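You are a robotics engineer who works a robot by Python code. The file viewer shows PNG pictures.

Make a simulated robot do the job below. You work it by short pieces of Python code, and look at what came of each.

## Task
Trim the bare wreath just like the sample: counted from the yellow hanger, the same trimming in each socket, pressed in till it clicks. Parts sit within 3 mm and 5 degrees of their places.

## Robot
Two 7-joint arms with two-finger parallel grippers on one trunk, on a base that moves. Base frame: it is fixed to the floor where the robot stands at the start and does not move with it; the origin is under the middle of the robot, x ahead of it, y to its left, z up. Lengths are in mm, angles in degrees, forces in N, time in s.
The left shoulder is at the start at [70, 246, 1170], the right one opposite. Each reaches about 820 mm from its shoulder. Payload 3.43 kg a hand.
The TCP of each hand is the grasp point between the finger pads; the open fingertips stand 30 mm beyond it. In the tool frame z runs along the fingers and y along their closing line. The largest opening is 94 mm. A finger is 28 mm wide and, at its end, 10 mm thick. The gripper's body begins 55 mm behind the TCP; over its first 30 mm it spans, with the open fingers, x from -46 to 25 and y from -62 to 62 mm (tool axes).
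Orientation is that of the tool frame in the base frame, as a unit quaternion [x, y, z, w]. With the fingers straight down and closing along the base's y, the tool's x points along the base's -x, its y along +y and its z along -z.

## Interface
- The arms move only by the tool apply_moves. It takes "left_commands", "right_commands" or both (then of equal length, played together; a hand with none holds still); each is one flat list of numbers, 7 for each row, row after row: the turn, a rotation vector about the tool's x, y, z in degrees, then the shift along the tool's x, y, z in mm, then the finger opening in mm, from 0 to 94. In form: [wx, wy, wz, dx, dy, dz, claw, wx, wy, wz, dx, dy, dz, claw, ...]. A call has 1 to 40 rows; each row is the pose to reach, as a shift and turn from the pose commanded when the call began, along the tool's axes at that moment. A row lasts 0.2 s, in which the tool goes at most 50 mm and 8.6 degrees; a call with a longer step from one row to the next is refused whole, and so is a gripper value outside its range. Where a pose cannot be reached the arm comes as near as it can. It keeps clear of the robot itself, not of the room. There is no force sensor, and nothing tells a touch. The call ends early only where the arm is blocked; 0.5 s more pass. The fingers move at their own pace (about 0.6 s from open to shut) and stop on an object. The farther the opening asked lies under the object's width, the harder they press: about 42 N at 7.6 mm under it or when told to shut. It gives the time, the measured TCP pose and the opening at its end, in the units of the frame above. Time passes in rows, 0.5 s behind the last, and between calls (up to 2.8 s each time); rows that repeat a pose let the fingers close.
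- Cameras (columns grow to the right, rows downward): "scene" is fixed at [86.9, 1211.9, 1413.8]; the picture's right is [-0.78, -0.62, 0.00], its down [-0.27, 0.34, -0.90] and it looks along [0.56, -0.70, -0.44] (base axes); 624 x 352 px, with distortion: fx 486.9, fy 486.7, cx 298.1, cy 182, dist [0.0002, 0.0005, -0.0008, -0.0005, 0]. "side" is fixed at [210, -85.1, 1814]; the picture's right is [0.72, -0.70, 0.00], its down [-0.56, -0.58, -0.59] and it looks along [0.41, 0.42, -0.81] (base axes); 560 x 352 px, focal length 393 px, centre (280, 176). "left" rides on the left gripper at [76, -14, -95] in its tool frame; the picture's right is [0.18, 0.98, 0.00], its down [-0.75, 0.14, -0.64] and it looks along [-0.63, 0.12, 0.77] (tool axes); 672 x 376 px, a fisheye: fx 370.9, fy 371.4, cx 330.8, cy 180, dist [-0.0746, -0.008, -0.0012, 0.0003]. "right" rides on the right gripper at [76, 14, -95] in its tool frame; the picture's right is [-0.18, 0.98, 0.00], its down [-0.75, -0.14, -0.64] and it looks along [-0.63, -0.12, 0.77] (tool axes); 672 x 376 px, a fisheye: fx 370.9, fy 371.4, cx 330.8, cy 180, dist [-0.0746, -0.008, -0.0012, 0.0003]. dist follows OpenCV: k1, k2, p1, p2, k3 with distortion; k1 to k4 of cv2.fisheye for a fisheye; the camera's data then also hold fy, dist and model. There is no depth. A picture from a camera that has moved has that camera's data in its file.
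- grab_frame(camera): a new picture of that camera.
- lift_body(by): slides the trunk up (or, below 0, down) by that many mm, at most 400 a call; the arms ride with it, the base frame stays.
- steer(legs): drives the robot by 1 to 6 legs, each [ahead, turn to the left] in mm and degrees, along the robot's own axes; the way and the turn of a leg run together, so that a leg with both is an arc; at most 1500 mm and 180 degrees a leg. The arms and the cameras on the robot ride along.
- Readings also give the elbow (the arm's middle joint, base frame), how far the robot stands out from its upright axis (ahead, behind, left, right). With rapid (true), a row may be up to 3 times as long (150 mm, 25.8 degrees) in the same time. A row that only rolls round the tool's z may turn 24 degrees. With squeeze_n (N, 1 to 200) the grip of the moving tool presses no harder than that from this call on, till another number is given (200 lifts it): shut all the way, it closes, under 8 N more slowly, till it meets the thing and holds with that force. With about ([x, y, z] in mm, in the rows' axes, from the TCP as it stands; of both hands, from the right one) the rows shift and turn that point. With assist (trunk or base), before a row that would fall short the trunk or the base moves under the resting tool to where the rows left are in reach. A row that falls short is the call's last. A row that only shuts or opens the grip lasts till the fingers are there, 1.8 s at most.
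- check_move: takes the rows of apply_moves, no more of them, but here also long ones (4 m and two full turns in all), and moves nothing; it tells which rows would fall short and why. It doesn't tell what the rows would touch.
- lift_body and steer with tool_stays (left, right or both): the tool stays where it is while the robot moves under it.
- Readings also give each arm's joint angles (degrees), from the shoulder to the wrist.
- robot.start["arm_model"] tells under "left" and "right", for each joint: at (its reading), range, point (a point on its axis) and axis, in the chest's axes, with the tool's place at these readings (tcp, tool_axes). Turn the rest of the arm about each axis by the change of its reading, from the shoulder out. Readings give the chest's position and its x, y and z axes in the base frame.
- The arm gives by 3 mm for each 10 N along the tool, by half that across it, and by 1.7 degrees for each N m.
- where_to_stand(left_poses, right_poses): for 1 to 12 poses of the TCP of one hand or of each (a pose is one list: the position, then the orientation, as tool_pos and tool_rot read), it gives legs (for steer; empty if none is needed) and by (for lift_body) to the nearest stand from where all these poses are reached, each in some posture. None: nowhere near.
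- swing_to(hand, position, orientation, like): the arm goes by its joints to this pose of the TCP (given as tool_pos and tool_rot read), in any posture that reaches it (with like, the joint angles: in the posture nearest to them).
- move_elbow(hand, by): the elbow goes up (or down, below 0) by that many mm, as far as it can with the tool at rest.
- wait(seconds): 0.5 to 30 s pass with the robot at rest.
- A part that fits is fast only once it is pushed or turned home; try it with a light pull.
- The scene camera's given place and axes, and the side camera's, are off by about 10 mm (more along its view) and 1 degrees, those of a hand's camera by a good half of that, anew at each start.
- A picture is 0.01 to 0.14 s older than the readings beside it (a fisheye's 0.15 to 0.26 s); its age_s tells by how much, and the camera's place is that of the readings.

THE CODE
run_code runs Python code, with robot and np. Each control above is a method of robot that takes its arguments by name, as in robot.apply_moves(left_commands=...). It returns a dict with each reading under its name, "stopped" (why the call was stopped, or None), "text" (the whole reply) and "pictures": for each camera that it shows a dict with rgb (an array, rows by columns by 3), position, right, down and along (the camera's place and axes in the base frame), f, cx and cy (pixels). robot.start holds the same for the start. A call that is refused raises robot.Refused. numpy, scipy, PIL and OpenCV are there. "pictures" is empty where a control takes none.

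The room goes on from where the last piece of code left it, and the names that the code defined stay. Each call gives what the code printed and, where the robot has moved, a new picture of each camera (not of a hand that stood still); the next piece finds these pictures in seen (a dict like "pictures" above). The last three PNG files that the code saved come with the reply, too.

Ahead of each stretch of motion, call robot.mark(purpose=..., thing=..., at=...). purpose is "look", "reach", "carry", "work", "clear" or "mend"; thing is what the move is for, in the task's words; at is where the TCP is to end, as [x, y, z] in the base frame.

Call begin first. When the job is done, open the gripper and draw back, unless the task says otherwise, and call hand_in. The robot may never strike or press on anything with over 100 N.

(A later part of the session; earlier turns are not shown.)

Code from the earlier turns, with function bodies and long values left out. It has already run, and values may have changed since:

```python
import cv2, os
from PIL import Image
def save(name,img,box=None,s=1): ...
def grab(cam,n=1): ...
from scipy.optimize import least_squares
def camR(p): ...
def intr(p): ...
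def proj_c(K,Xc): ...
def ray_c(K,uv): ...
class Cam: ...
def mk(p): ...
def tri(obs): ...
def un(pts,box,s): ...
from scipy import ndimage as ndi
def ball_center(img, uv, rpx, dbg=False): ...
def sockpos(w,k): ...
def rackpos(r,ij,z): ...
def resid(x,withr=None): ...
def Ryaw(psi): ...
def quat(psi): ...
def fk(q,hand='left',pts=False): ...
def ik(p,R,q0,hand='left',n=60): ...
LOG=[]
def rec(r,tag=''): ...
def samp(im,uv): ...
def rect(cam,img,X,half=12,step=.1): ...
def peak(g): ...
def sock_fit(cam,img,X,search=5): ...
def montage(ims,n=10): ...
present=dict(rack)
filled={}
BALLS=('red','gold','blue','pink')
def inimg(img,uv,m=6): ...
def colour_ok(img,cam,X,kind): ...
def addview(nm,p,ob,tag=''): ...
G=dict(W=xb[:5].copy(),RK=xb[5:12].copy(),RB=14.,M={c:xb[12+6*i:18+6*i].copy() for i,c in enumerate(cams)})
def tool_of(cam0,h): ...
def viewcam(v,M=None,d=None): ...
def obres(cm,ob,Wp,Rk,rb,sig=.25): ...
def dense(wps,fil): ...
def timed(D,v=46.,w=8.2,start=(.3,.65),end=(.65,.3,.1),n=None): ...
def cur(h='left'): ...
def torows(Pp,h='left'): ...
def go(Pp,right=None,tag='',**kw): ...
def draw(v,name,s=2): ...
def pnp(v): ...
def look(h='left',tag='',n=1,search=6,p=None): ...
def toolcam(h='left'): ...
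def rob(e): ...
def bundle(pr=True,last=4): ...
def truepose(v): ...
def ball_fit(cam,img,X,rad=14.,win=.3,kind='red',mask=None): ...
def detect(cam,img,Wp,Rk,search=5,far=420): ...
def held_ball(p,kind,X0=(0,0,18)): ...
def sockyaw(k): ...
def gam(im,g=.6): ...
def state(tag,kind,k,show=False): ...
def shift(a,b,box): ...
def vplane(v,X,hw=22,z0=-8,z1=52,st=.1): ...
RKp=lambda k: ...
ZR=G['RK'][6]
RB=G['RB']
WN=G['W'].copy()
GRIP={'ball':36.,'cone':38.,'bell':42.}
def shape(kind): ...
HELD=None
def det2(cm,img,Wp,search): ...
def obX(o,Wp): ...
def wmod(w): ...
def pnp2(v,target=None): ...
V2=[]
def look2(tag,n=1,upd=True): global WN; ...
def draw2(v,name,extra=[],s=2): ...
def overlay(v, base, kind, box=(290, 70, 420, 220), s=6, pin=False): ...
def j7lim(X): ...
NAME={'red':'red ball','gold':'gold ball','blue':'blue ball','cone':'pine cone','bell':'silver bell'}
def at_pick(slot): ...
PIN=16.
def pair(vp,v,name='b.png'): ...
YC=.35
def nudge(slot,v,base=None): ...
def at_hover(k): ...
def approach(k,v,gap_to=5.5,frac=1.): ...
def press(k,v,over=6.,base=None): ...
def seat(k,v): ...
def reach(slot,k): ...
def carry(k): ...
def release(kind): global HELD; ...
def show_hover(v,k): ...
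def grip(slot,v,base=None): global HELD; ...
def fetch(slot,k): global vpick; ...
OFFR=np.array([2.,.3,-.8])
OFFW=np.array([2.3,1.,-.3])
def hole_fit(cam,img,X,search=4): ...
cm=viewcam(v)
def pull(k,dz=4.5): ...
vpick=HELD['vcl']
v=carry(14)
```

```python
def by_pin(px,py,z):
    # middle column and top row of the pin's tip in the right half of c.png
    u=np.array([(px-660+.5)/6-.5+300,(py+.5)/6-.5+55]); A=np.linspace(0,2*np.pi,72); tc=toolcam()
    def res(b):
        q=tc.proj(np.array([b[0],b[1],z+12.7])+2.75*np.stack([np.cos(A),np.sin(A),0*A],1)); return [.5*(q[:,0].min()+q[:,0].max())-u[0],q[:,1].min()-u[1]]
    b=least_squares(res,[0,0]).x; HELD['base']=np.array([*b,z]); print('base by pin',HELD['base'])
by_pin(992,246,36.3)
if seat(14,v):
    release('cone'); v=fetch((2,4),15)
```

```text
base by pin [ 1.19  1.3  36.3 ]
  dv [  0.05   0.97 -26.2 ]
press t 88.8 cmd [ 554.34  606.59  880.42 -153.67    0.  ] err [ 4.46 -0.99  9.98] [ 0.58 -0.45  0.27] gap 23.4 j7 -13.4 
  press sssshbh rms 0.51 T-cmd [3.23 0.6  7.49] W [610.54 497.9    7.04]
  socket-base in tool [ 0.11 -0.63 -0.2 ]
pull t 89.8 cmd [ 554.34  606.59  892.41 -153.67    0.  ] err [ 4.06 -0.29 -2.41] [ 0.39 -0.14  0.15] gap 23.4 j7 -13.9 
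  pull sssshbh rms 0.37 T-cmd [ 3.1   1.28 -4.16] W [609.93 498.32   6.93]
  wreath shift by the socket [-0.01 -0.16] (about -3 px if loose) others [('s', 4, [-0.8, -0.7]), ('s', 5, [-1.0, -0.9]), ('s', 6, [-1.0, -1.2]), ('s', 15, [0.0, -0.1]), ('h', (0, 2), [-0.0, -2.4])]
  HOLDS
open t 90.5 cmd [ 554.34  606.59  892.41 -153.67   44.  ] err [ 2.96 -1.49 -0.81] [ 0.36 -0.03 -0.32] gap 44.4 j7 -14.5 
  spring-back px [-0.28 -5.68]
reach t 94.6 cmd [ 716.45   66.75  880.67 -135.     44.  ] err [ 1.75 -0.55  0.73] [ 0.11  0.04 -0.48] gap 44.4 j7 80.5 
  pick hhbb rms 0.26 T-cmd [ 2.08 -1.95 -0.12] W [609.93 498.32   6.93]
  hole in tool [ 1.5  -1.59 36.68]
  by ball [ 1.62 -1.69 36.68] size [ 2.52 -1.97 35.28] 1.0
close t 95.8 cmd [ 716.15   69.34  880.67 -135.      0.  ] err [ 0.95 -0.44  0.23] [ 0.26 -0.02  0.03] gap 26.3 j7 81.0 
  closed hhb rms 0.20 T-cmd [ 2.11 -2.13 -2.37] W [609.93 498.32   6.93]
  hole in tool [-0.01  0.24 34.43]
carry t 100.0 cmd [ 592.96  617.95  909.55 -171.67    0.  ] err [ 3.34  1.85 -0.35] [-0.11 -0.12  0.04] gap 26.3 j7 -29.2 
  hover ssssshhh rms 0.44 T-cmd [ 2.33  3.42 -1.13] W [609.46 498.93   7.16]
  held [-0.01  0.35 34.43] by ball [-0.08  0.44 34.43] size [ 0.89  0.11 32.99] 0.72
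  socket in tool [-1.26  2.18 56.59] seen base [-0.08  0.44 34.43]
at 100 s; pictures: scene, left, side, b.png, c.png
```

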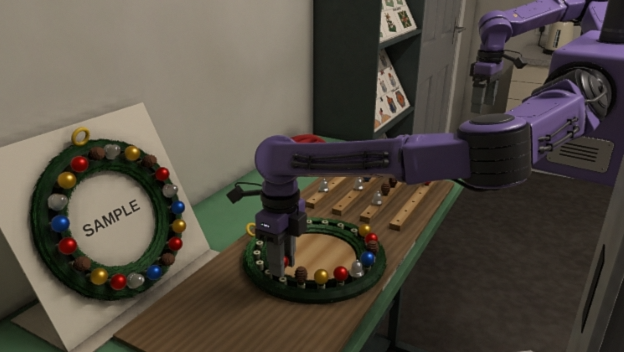

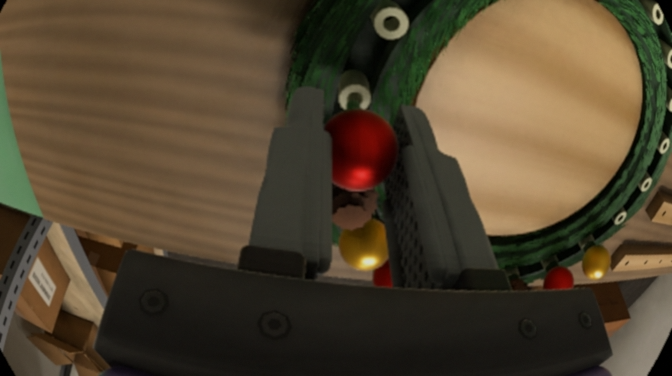

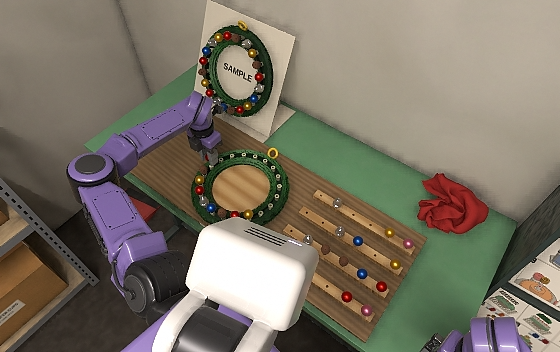

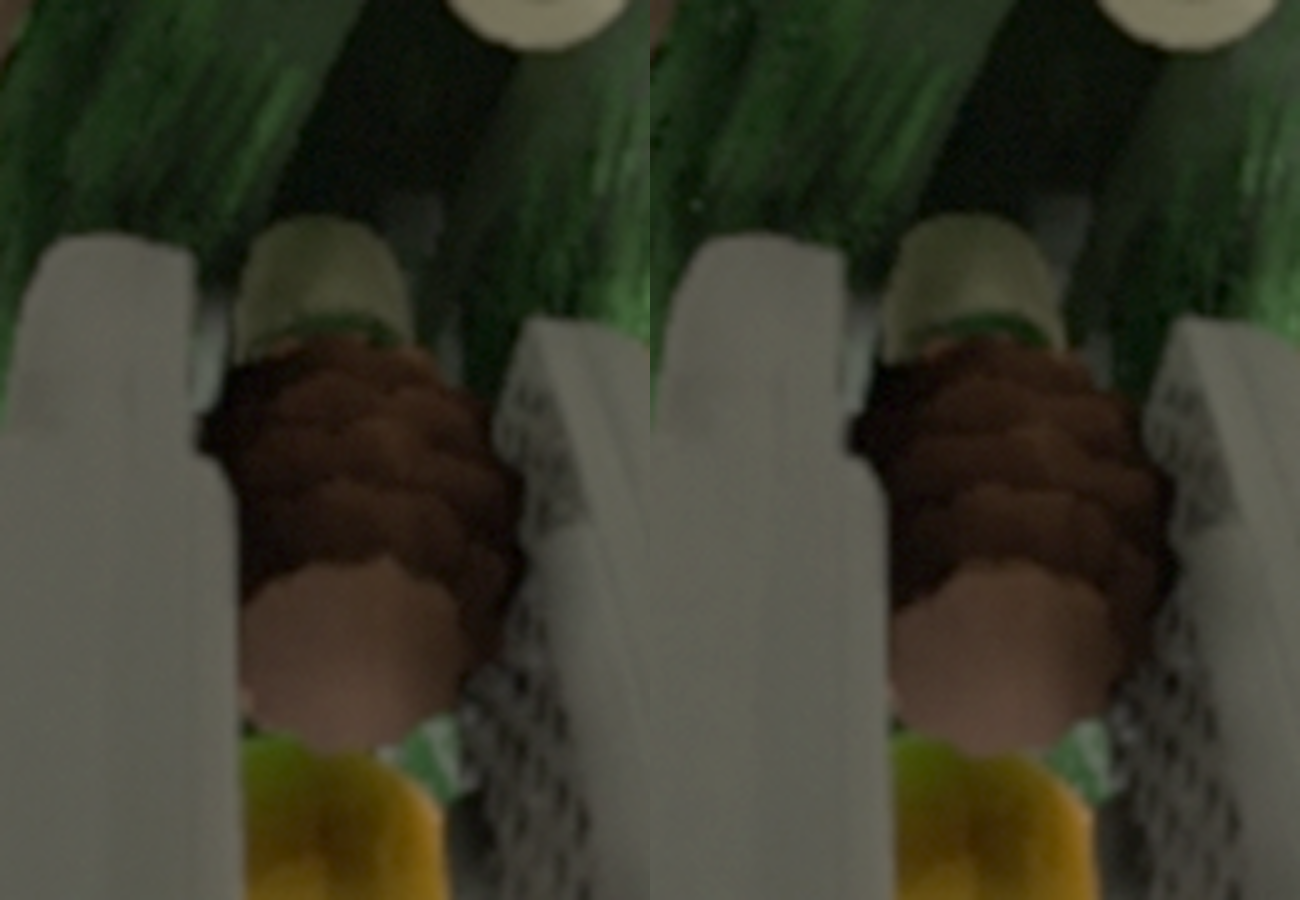

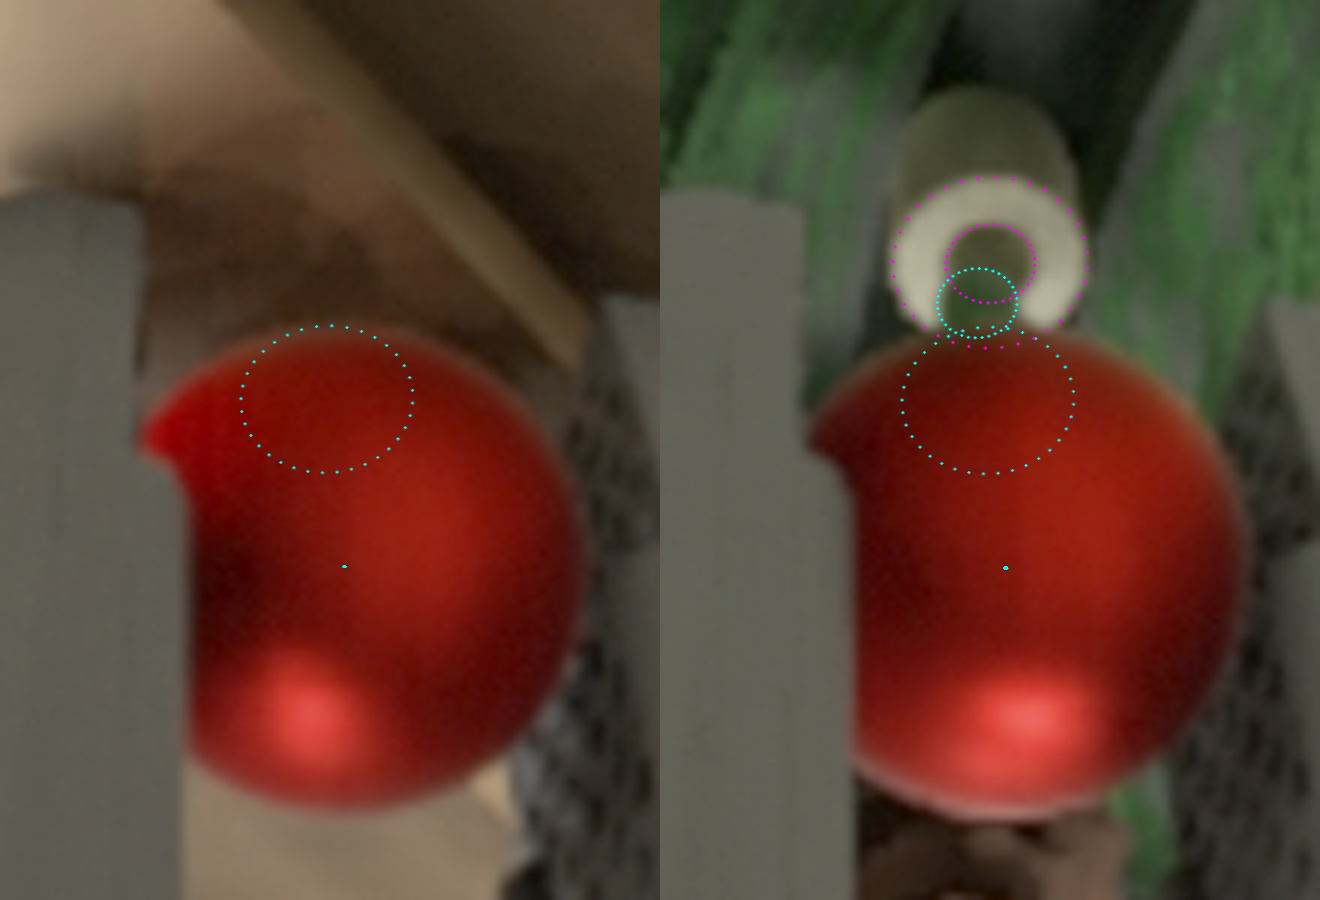

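```python
def fitoff():
    D=[(x['cmd'][:3],x['T']-x['cmd'][:3]) for x in V2 if x['tag'] in ('pick','hover') and len(x['ob'])>=3]
    Pm=np.array([d[0] for d in D]); Em=np.array([d[1] for d in D]); A=np.c_[np.ones(len(Pm)),(Pm[:,:2]-[620,350])/100]
    co=np.linalg.solve(A.T@A+np.diag([0,1,1]),A.T@Em); return co,np.std(Em-A@co,0)
print(fitoff())
def setoff(slot,k):
    global OFFR,OFFW
    co=fitoff()[0]; f_=lambda X:np.r_[1,(X[:2]-[620,350])/100]@co
    OFFR=f_(rackpos(G['RK'],slot,ZR)); OFFW=f_(sockpos(WN,k)); OFFR[2]=-1.0; OFFW[2]=-.3
if seat(15,v):
    release('red'); setoff((2,3),16); v=fetch((2,3),16)
```

```text
(array([[ 2.17,  0.62, -0.35],
       [ 1.15,  0.54, -0.06],
       [ 0.63,  0.88,  0.03]]), array([0.92, 0.82, 1.21]))
  dv [ -0.92  -1.85 -22.17]
press t 101.8 cmd [ 592.05  616.1   881.38 -171.67    0.  ] err [ 8.85 -3.1  15.02] [ 0.17 -0.79 -0.07] gap 26.4 j7 -26.3 
  press ssshhh rms 0.49 T-cmd [ 6.76 -2.   14.21] W [610.47 498.86   7.03]
  socket-base in tool [-2.94 -5.7   9.32]
NOT SEATED?
at 102 s; pictures: scene, right, left, side, b.png
```

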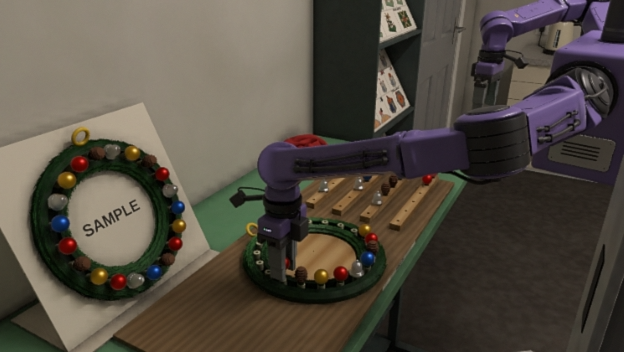

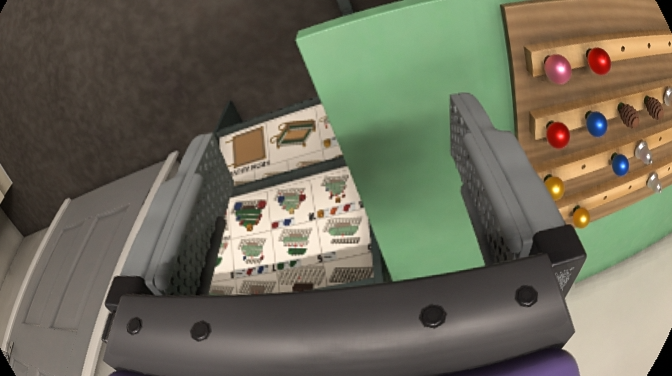

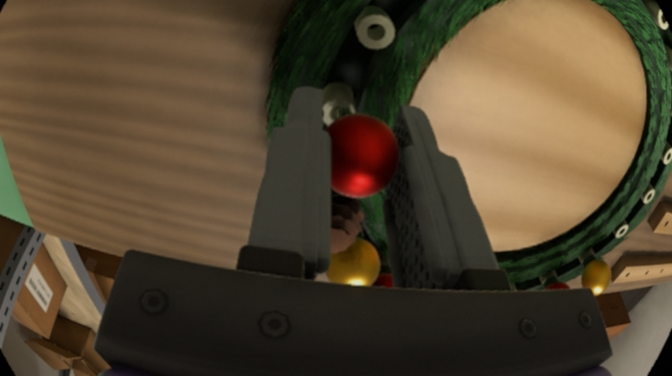

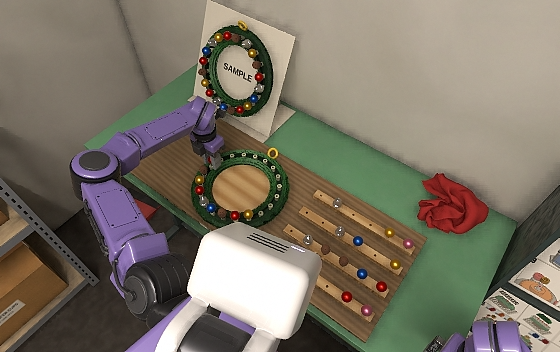

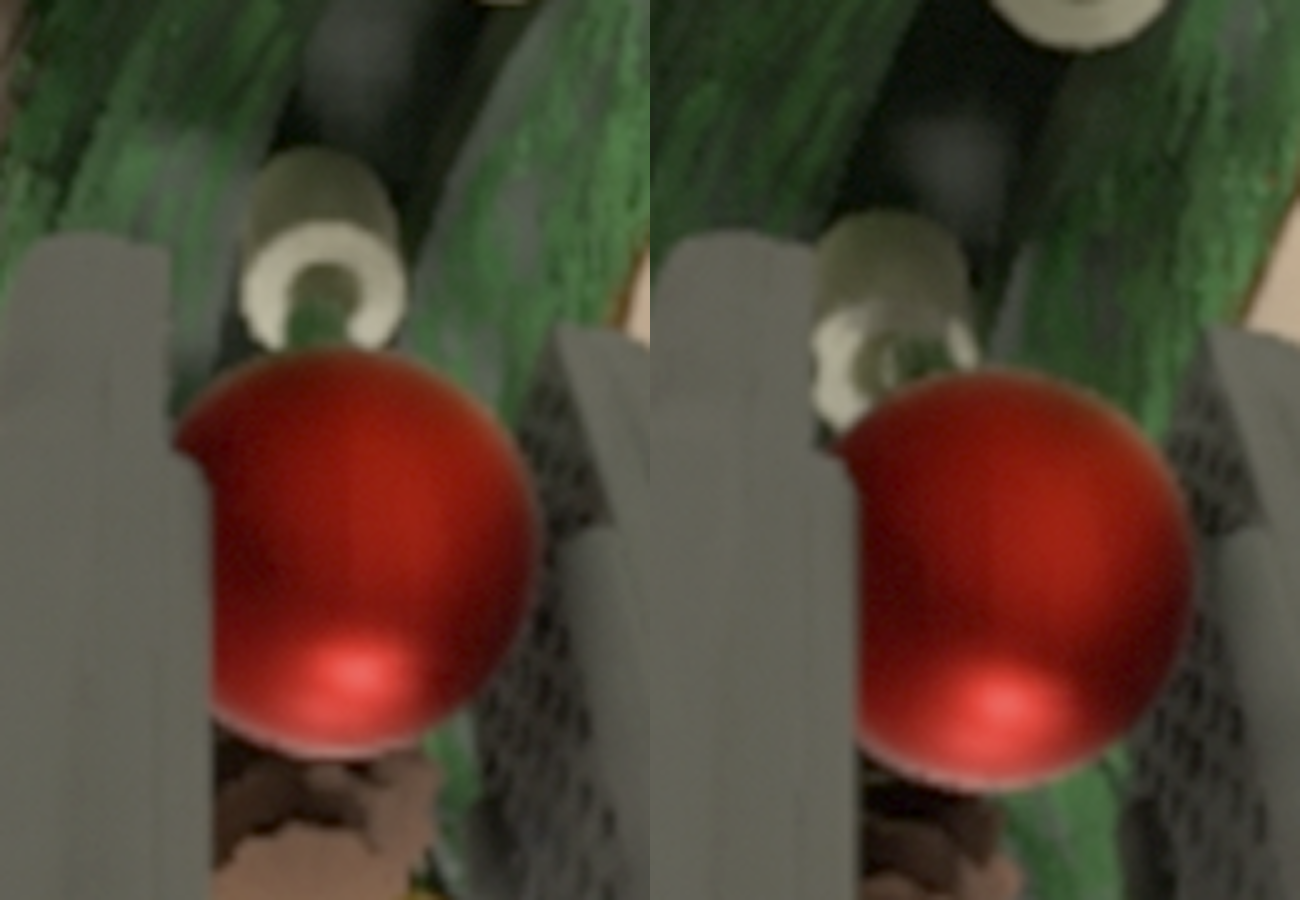

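```python
filled.pop(15,None); c=cur(); a=c.copy(); a[2]+=12; b=c.copy(); b[2]=902; d=c.copy(); d[2]=906.5
robot.mark(purpose='mend',thing='red ball',at=d[:3].tolist()); go([a,b,d],tag='lift')
HELD['base']=HELD['base']-[0,0,3]; v=at_hover(15); show_hover(v,15); draw2(v,'a.png')
save('b.png',gam(grab('scene',6)['rgb']),(255,235,315,295),14); print(LOG[-2]['text'] if 'text' in LOG[-2] else LOG[-2]['chest position'],LOG[-2]['chest axes'],LOG[-1]['chest position'],LOG[-1]['chest axes'])
```

```text
lift t 103.0 cmd [ 592.05  616.1   906.5  -171.67    0.  ] err [2.75 0.3  0.5 ] [-0.1  -0.24 -0.07] gap 26.6 j7 -28.7 
  hover sssshh rms 0.34 T-cmd [ 2.06  1.88 -2.34] W [610.19 498.95   6.91]
  held [-0.08  0.44 31.43] by ball [-1.75  1.03 31.43] size [ 0.97  0.12 27.62] 0.71
  socket in tool [ 1.63 -0.92 52.35] seen base [-1.75  1.03 31.43]
[174.6, -4.8, 1172.0] [[1.0, -0.0025, 0.0019], [0.0025, 1.0, 0.0037], [-0.0019, -0.0037, 1.0]] [176.9, 0.4, 1171.2] [[1.0, -0.0016, 0.0], [0.0016, 1.0, 0.0], [0.0, 0.0, 1.0]]
at 103 s; pictures: scene, right, left, side, c.png, a.png, b.png
```

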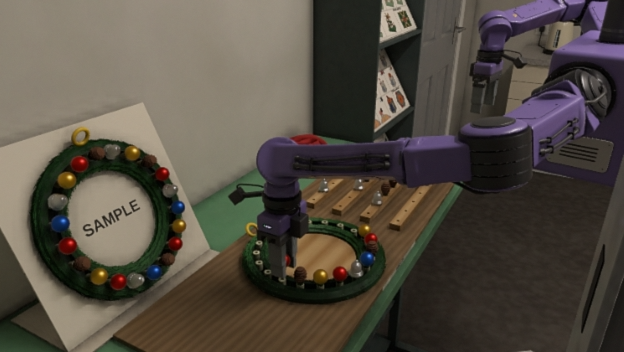

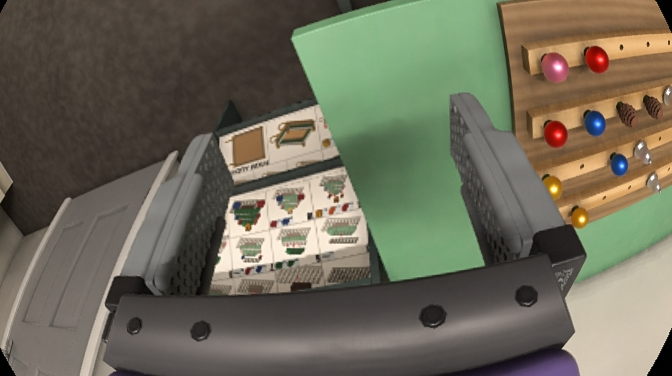

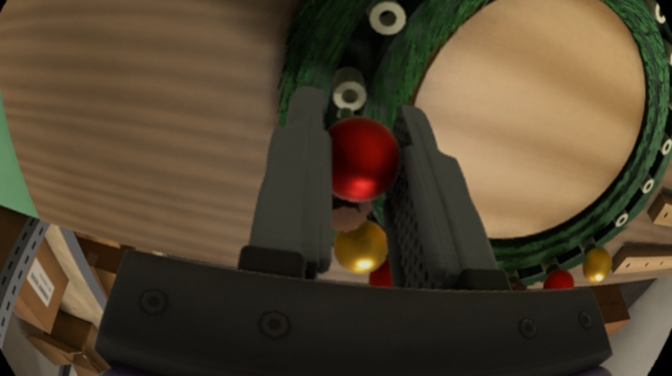

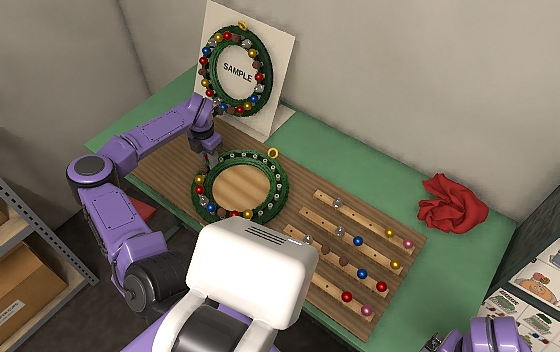

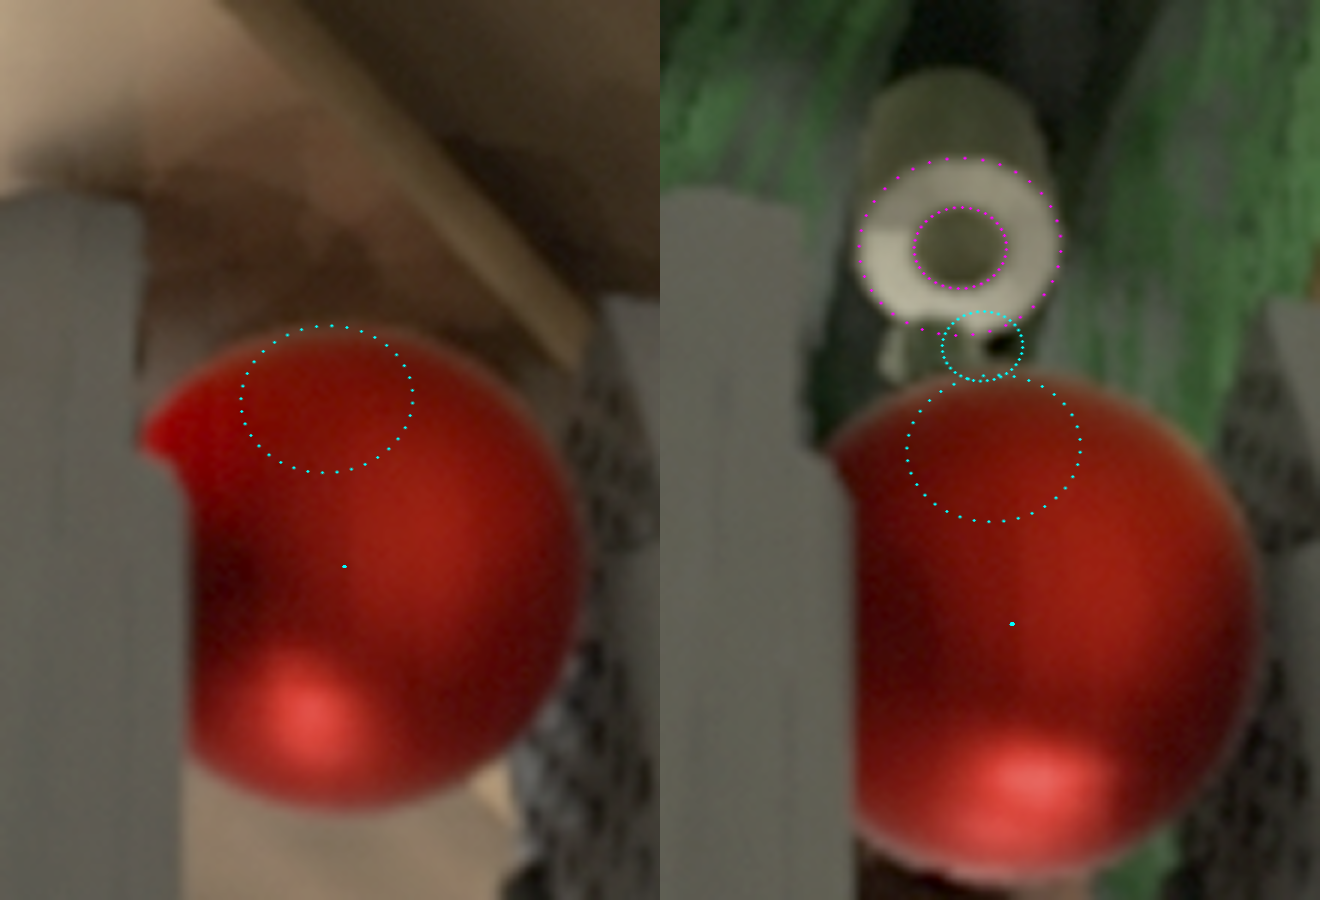

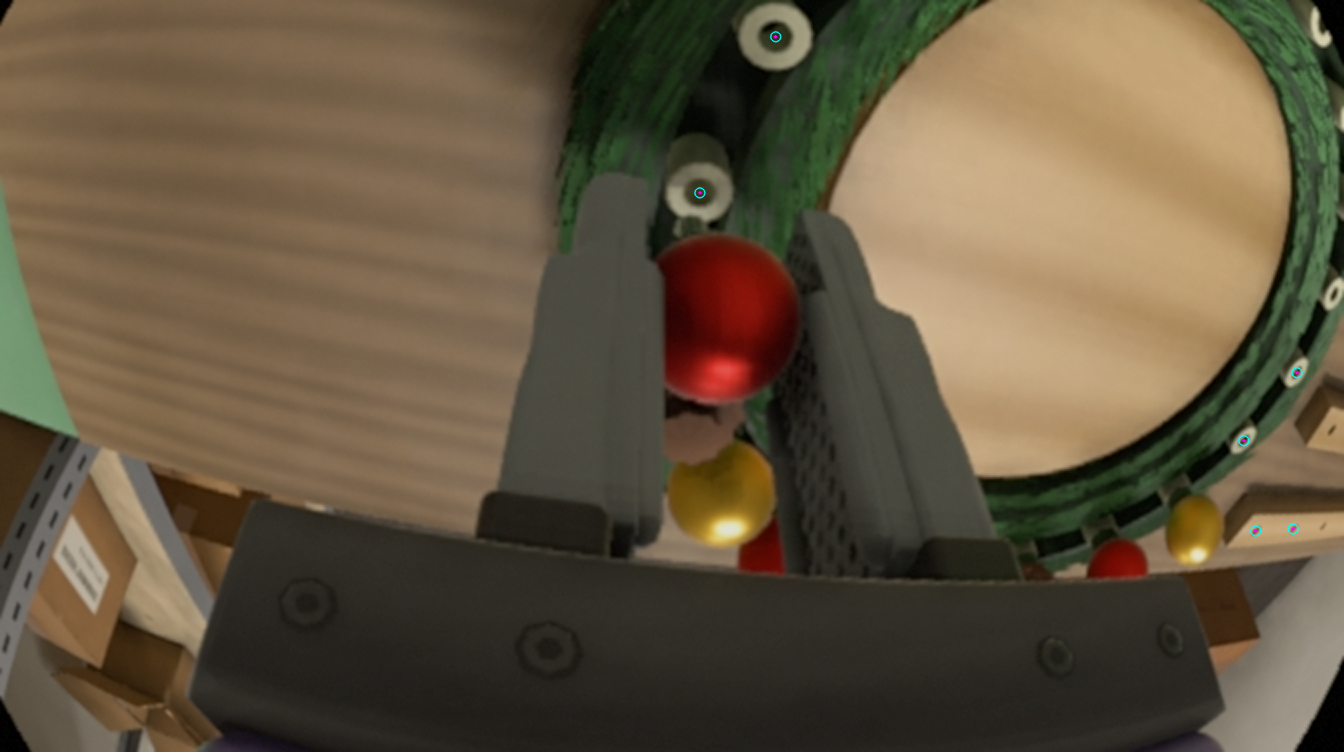

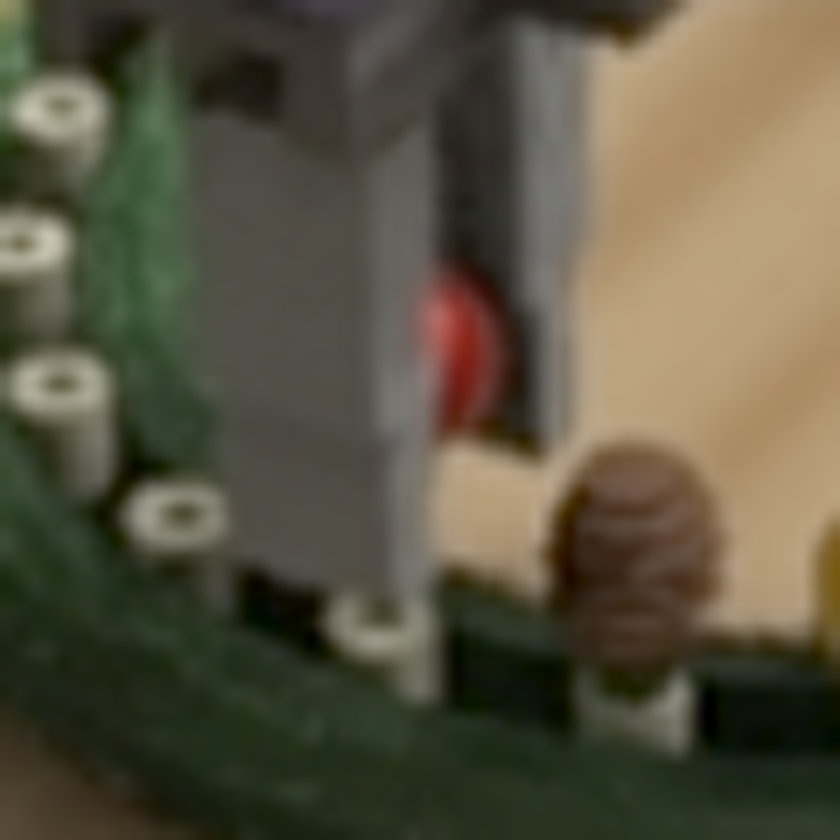

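```python
p=grab('left',6); uv,al,q,Bs=held_ball(p,'red',(0,0,12)); tc=toolcam(); print(uv,Bs,q)
Bc=tc.onz(uv,10.7)[0]; print('ball',Bc)
save('a.png',gam(p['rgb'],.7),(325,85,375,130),20)
u=np.array([(938-660+.5)/6-.5+300,(318+.5)/6-.5+55]); A=np.linspace(0,2*np.pi,72)
def tipof(t): return Bc+np.array([t[0],t[1],np.sqrt(31.1**2-t[0]**2-t[1]**2)])
def res(t):
    q=tc.proj(tipof(t)+2.75*np.stack([np.cos(A),np.sin(A),0*A],1)); return [.5*(q[:,0].min()+q[:,0].max())-u[0],q[:,1].min()-u[1]]
t=least_squares(res,[0,0]).x; print(u,t,np.degrees(t/31.1),tipof(t),v['st'])
```

```text
[358.15 158.39] [0.93 0.12 9.31] 0.7083333333333334
ball [-0.06  0.45 10.7 ]
[345.92 107.58] [-1.2  -2.72] [-2.21 -5.01] [-1.26 -2.27 41.66] [ 1.63 -0.92 52.35]
at 103 s; pictures: a.png
```

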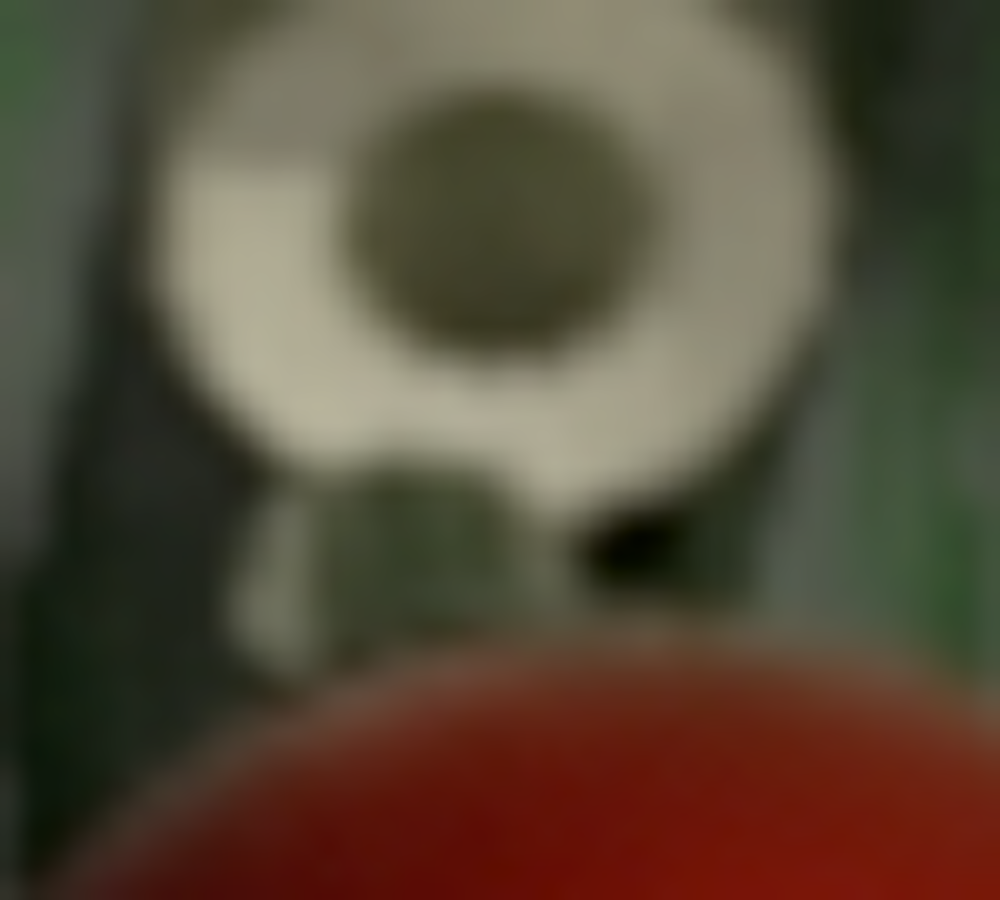

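```python
HELD['base']=np.array([-1.1,-2.55,29.0])
def approach(k,v,gap_to=3.,purpose='carry',frac=1.):
    dv=v['Rt']@(v['st']-HELD['base']); c=cur(); gap=-dv[2]-PIN; dz=max(gap-gap_to,0); a=c.copy(); a[:2]+=dv[:2]*frac; a[2]-=dz*.6; b=a.copy(); b[2]=c[2]-dz
    robot.mark(purpose=purpose,thing=NAME[HELD['kind']],at=b[:3].tolist()); print('  dv',dv); go([a,b],tag='near'); return remeasure(k,'near')
def remeasure(k,tag):
    v=look2(tag,2); v['st']=v['Rt'].T@(sockpos(v['W'],k)-v['T']); e=v['st']-HELD['base']
    print('  socket-base',e,'gap %.1f'%(e[2]-PIN),'seen' if any(o[0]=='s' and o[1]==k for o in v['ob']) else 'not seen'); v['e']=e; return v
v=approach(15,v,3.,'mend'); show_hover(v,15)
```

```text
dv [  2.95  -1.18 -23.35]
near t 103.6 cmd [ 595.    614.93  902.15 -171.67    0.  ] err [ 3.6   0.27 -0.35] [ 0.01 -0.11 -0.07] gap 26.6 j7 -27.6 
  near sssshhhp rms 0.37 T-cmd [ 1.81  2.12 -0.03] W [610.1  499.33   6.89]
  socket-base [ 0.16 -0.1  21.31] gap 5.3 seen
at 104 s; pictures: scene, left, side, c.png
```

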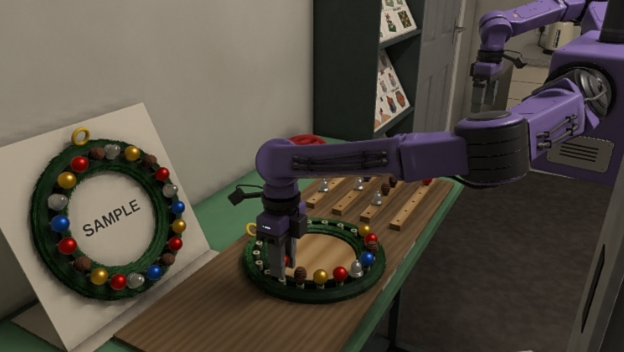

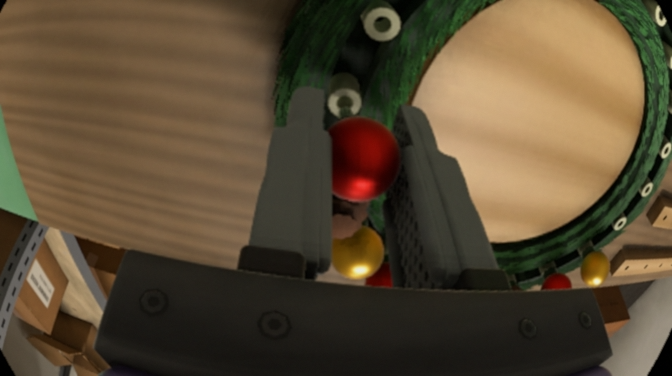

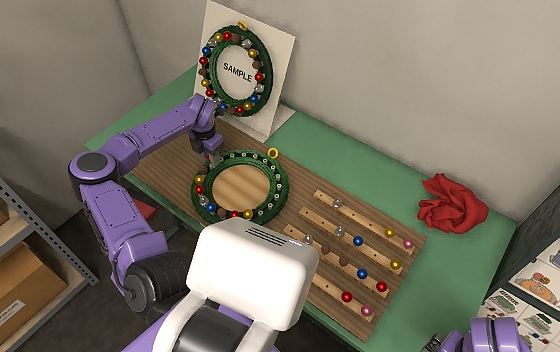

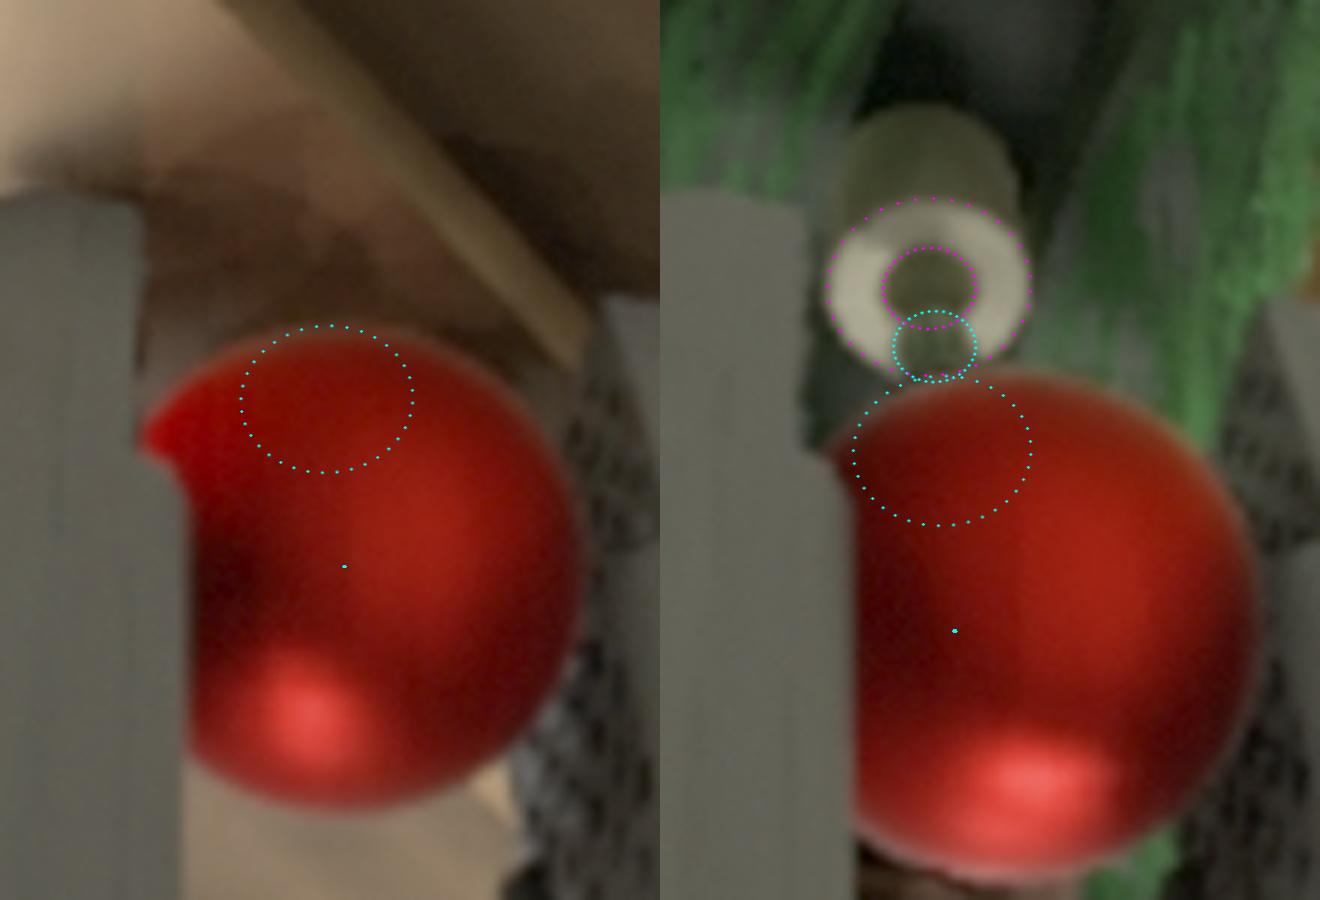

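```python
def enter(k,v,depth=4.,purpose='carry'):
    dv=v['Rt']@(v['st']-HELD['base']); c=cur(); gap=-dv[2]-PIN; lat=dv[:2]*(np.hypot(*dv[:2])>.35)
    zs=[c[2]-gap*.5,c[2]-gap-depth*.3,c[2]-gap-depth]
    robot.mark(purpose=purpose,thing=NAME[HELD['kind']],at=[*(c[:2]+lat).tolist(),float(zs[-1])]); print('  dv',dv)
    go([[*(c[:2]+lat),z,c[3],0] for z in zs],tag='enter'); return remeasure(k,'in')
v=enter(15,v,5.,'mend'); show_hover(v,15)
```

```text
dv [  0.17   0.15 -21.31]
enter t 104.8 cmd [ 595.    614.93  891.84 -171.67    0.  ] err [ 3.9  -0.13 -0.74] [ 0.01 -0.11 -0.07] gap 26.6 j7 -26.2 
  in sssh rms 0.39 T-cmd [ 2.65  2.27 -2.  ] W [610.3  500.04   6.7 ]
  socket-base [ 0.12 -0.77  9.03] gap -7.0 not seen
at 105 s; pictures: scene, left, side, c.png
```

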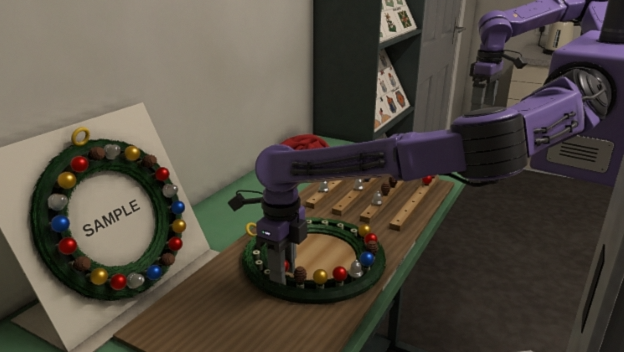

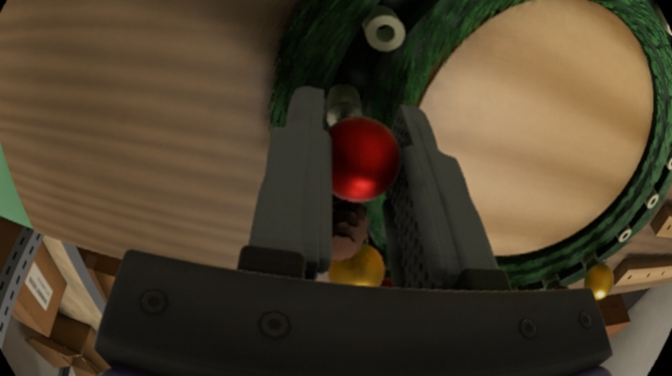

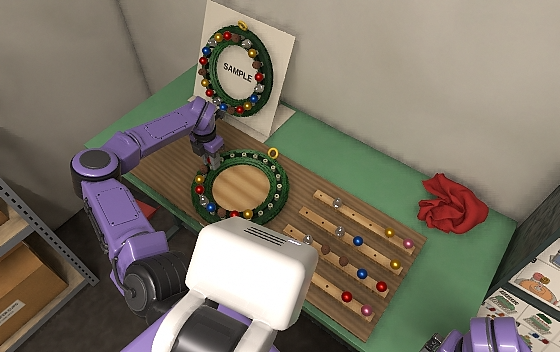

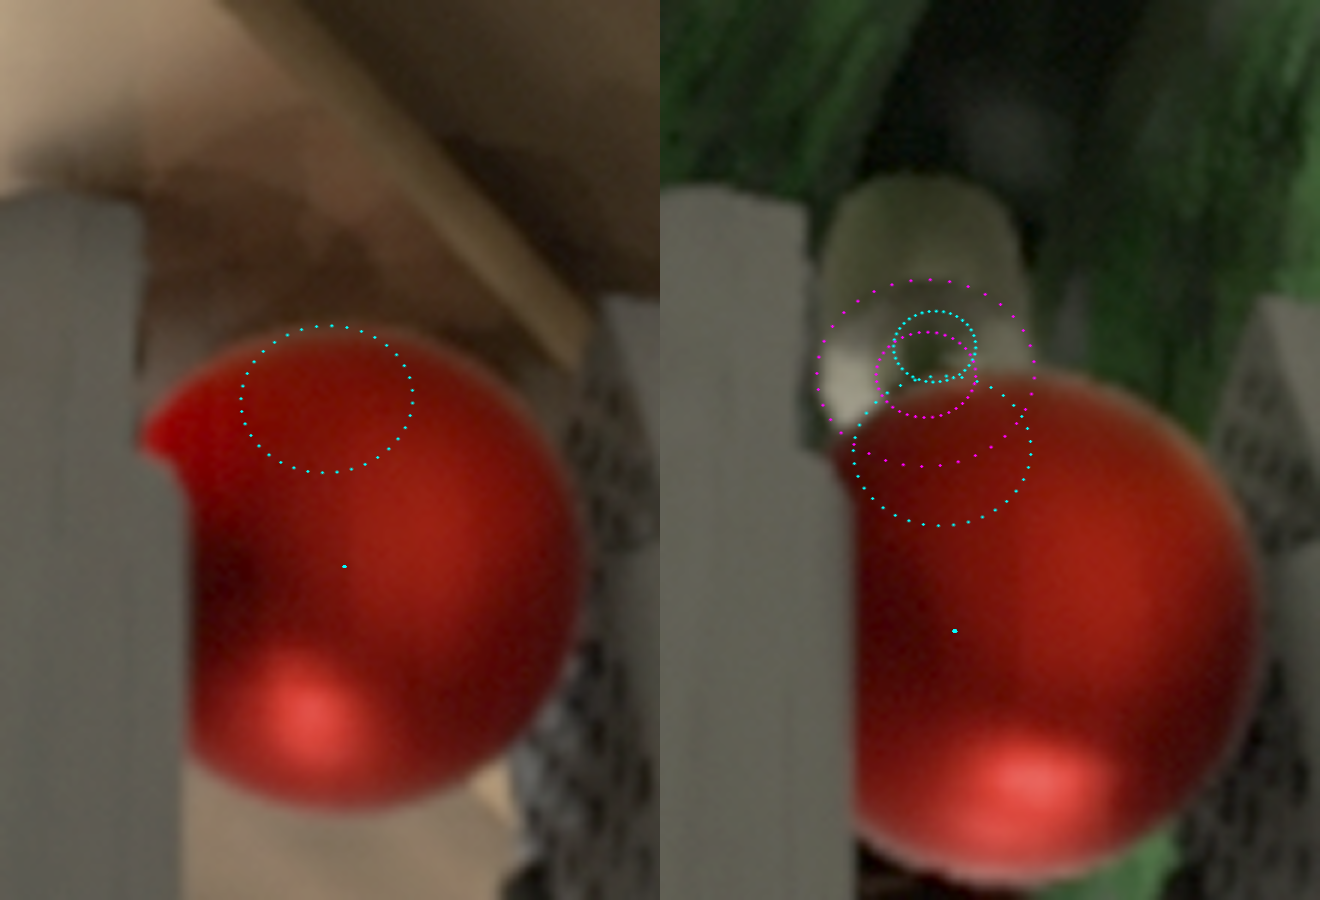

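```python
c=cur(); a=c.copy(); a[4]=38; robot.mark(purpose='mend',thing='red ball',at=c[:3].tolist()); go([a],tag='ease')
v=remeasure(15,'eased'); print(v['st'],held_ball(dict(rgb=v['img']),'red',(0,-2,18))); Image.fromarray(overlay(v,v['st'],'red')).save('b.png')
save('a.png',gam(grab('scene',6)['rgb']),(255,240,315,300),14)
```

```text
ease t 105.3 cmd [ 595.    614.93  891.84 -171.67   38.  ] err [ 4.2  -0.23 -0.94] [ 0.12 -0.11 -0.54] gap 38.4 j7 -26.8 
  eased ssshh rms 0.27 T-cmd [ 3.82  1.85 -2.18] W [611.03 499.28   6.62]
  socket-base [-0.33 -0.42  8.85] gap -7.1 not seen
[-1.43 -2.97 37.85] (array([347.08, 146.63]), np.float64(0.10663958460549844), np.float64(0.9722222222222222), array([ 0.16, -3.14, 16.17]))
at 105 s; pictures: scene, left, side, b.png, a.png
```

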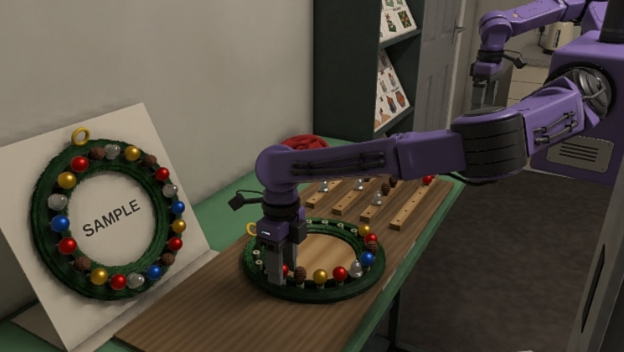

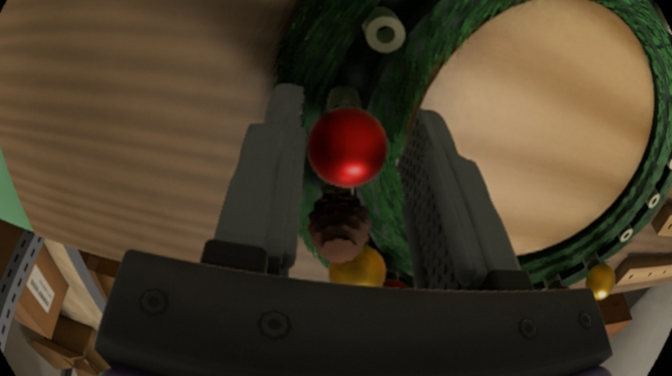

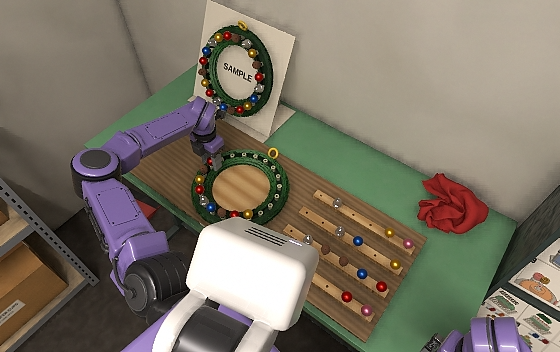

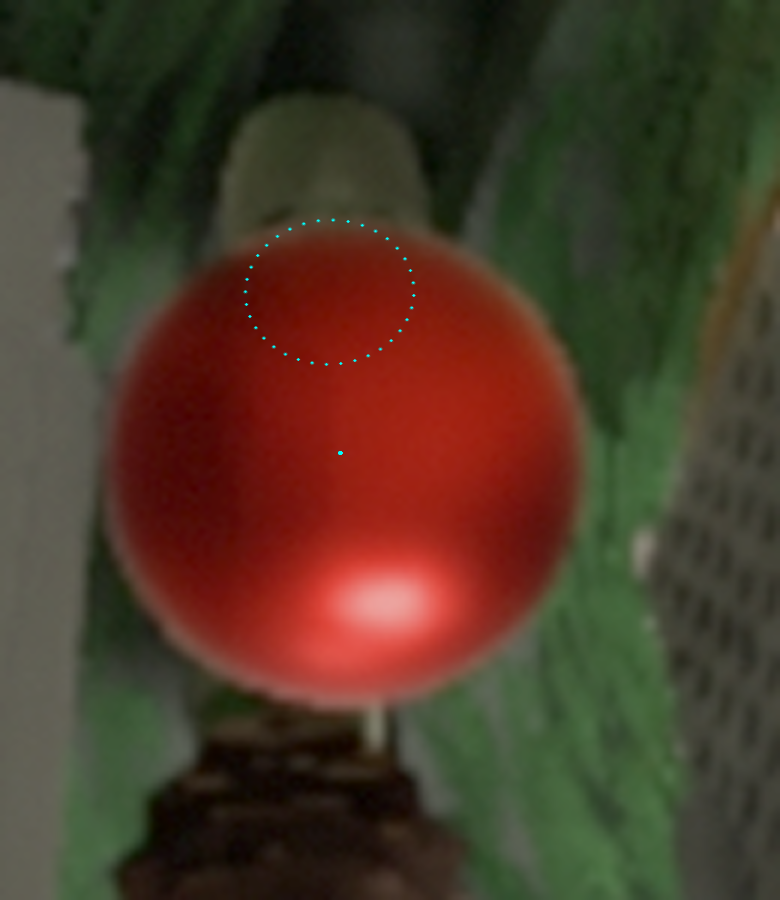

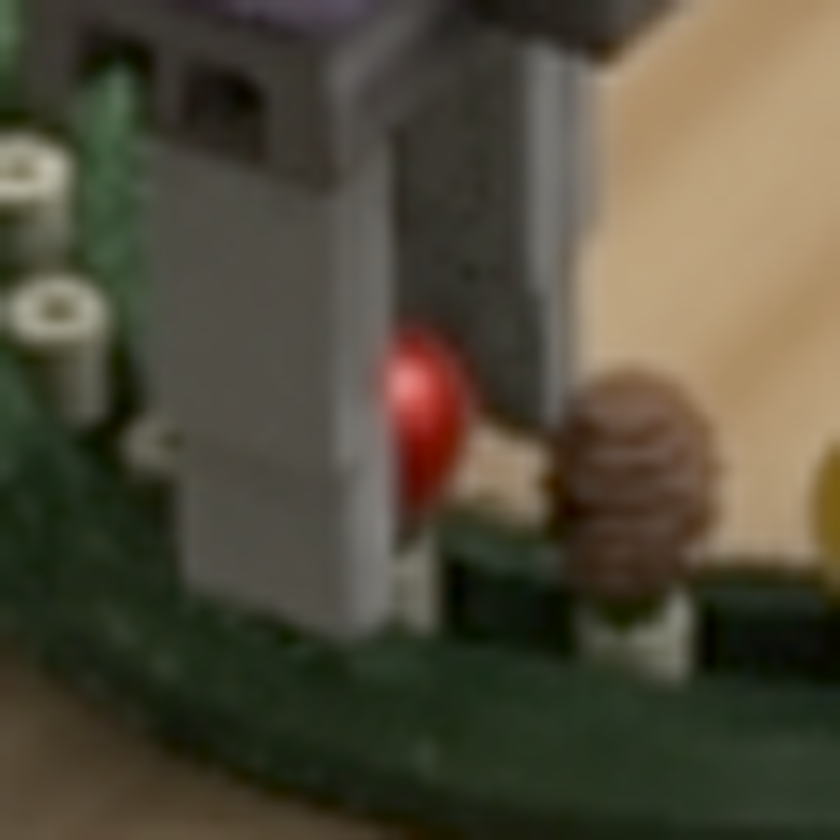

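```python
c=cur(); c[:3]+=Ryaw(c[3])@np.array([-.8,-3.2,0]); c[4]=35; d=c.copy(); d[4]=0
robot.mark(purpose='mend',thing='red ball',at=c[:3].tolist()); r=go([c,d],tag='regrip',squeeze_n=25)
v=remeasure(15,'regripped'); hb=held_ball(dict(rgb=v['img']),'red'); print(v['st'],hb)
def home(k,v,over=6.):
    # the pin is in the socket: straight down, past the seat
    kind=HELD['kind']; b=HELD['base']; c=cur(); rest=(v['st']-b)[2]; seatz=c[2]-rest
    zs=([seatz+rest*.6] if rest>8 else [])+([seatz+2] if rest>4 else [])+[seatz-2.5,seatz-over]
    robot.mark(purpose='work',thing=NAME[kind],at=[*c[:2].tolist(),float(seatz)])
    go([[c[0],c[1],z,c[3],0] for z in zs],tag='press'); filled[k]='?'
    vp=look2('press',2); st=vp['Rt'].T@(sockpos(vp['W'],k)-vp['T']); print('  socket-base in tool',st-b); HELD['vp']=vp; HELD['res']=st-b
    if abs(HELD['res'][2])<2.2 and np.hypot(*HELD['res'][:2])<2.5: vq=pull(k); pair(vp,vq); return vq['held']
    pair(v,vp); print('NOT SEATED?'); return False
HELD['base']=np.array([v['st'][0],YC,v['st'][2]-1.8])
if abs(v['st'][1]-YC)<1.3: print(home(15,v))
```

```text
regrip t 106.4 cmd [ 593.74  617.98  891.84 -171.67    0.  ] err [ 3.06  0.32 -1.04] [-0.1  -0.24 -0.07] gap 26.6 j7 -27.1 
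  regripped ssshh rms 0.30 T-cmd [ 1.64  2.6  -2.17] W [609.91 500.18   6.84]
  socket-base [1.12 2.71 8.85] gap -7.1 not seen
[ 0.02  0.16 37.85] (array([356.37, 146.37]), np.float64(0.10585438308538475), np.float64(0.75), array([ 0.45,  0.09, 16.84]))
press t 107.2 cmd [ 593.74  617.98  884.04 -171.67    0.  ] err [2.96 0.02 6.76] [-0.09 -0.35 -0.07] gap 26.6 j7 -26.8 
  press s rms 0.06 T-cmd [2.94 0.75 6.86] W [609.92 497.77   6.59]
  socket-base in tool [-0.97  0.12  3.03]
NOT SEATED?
False
at 107 s; pictures: scene, left, side, b.png
```

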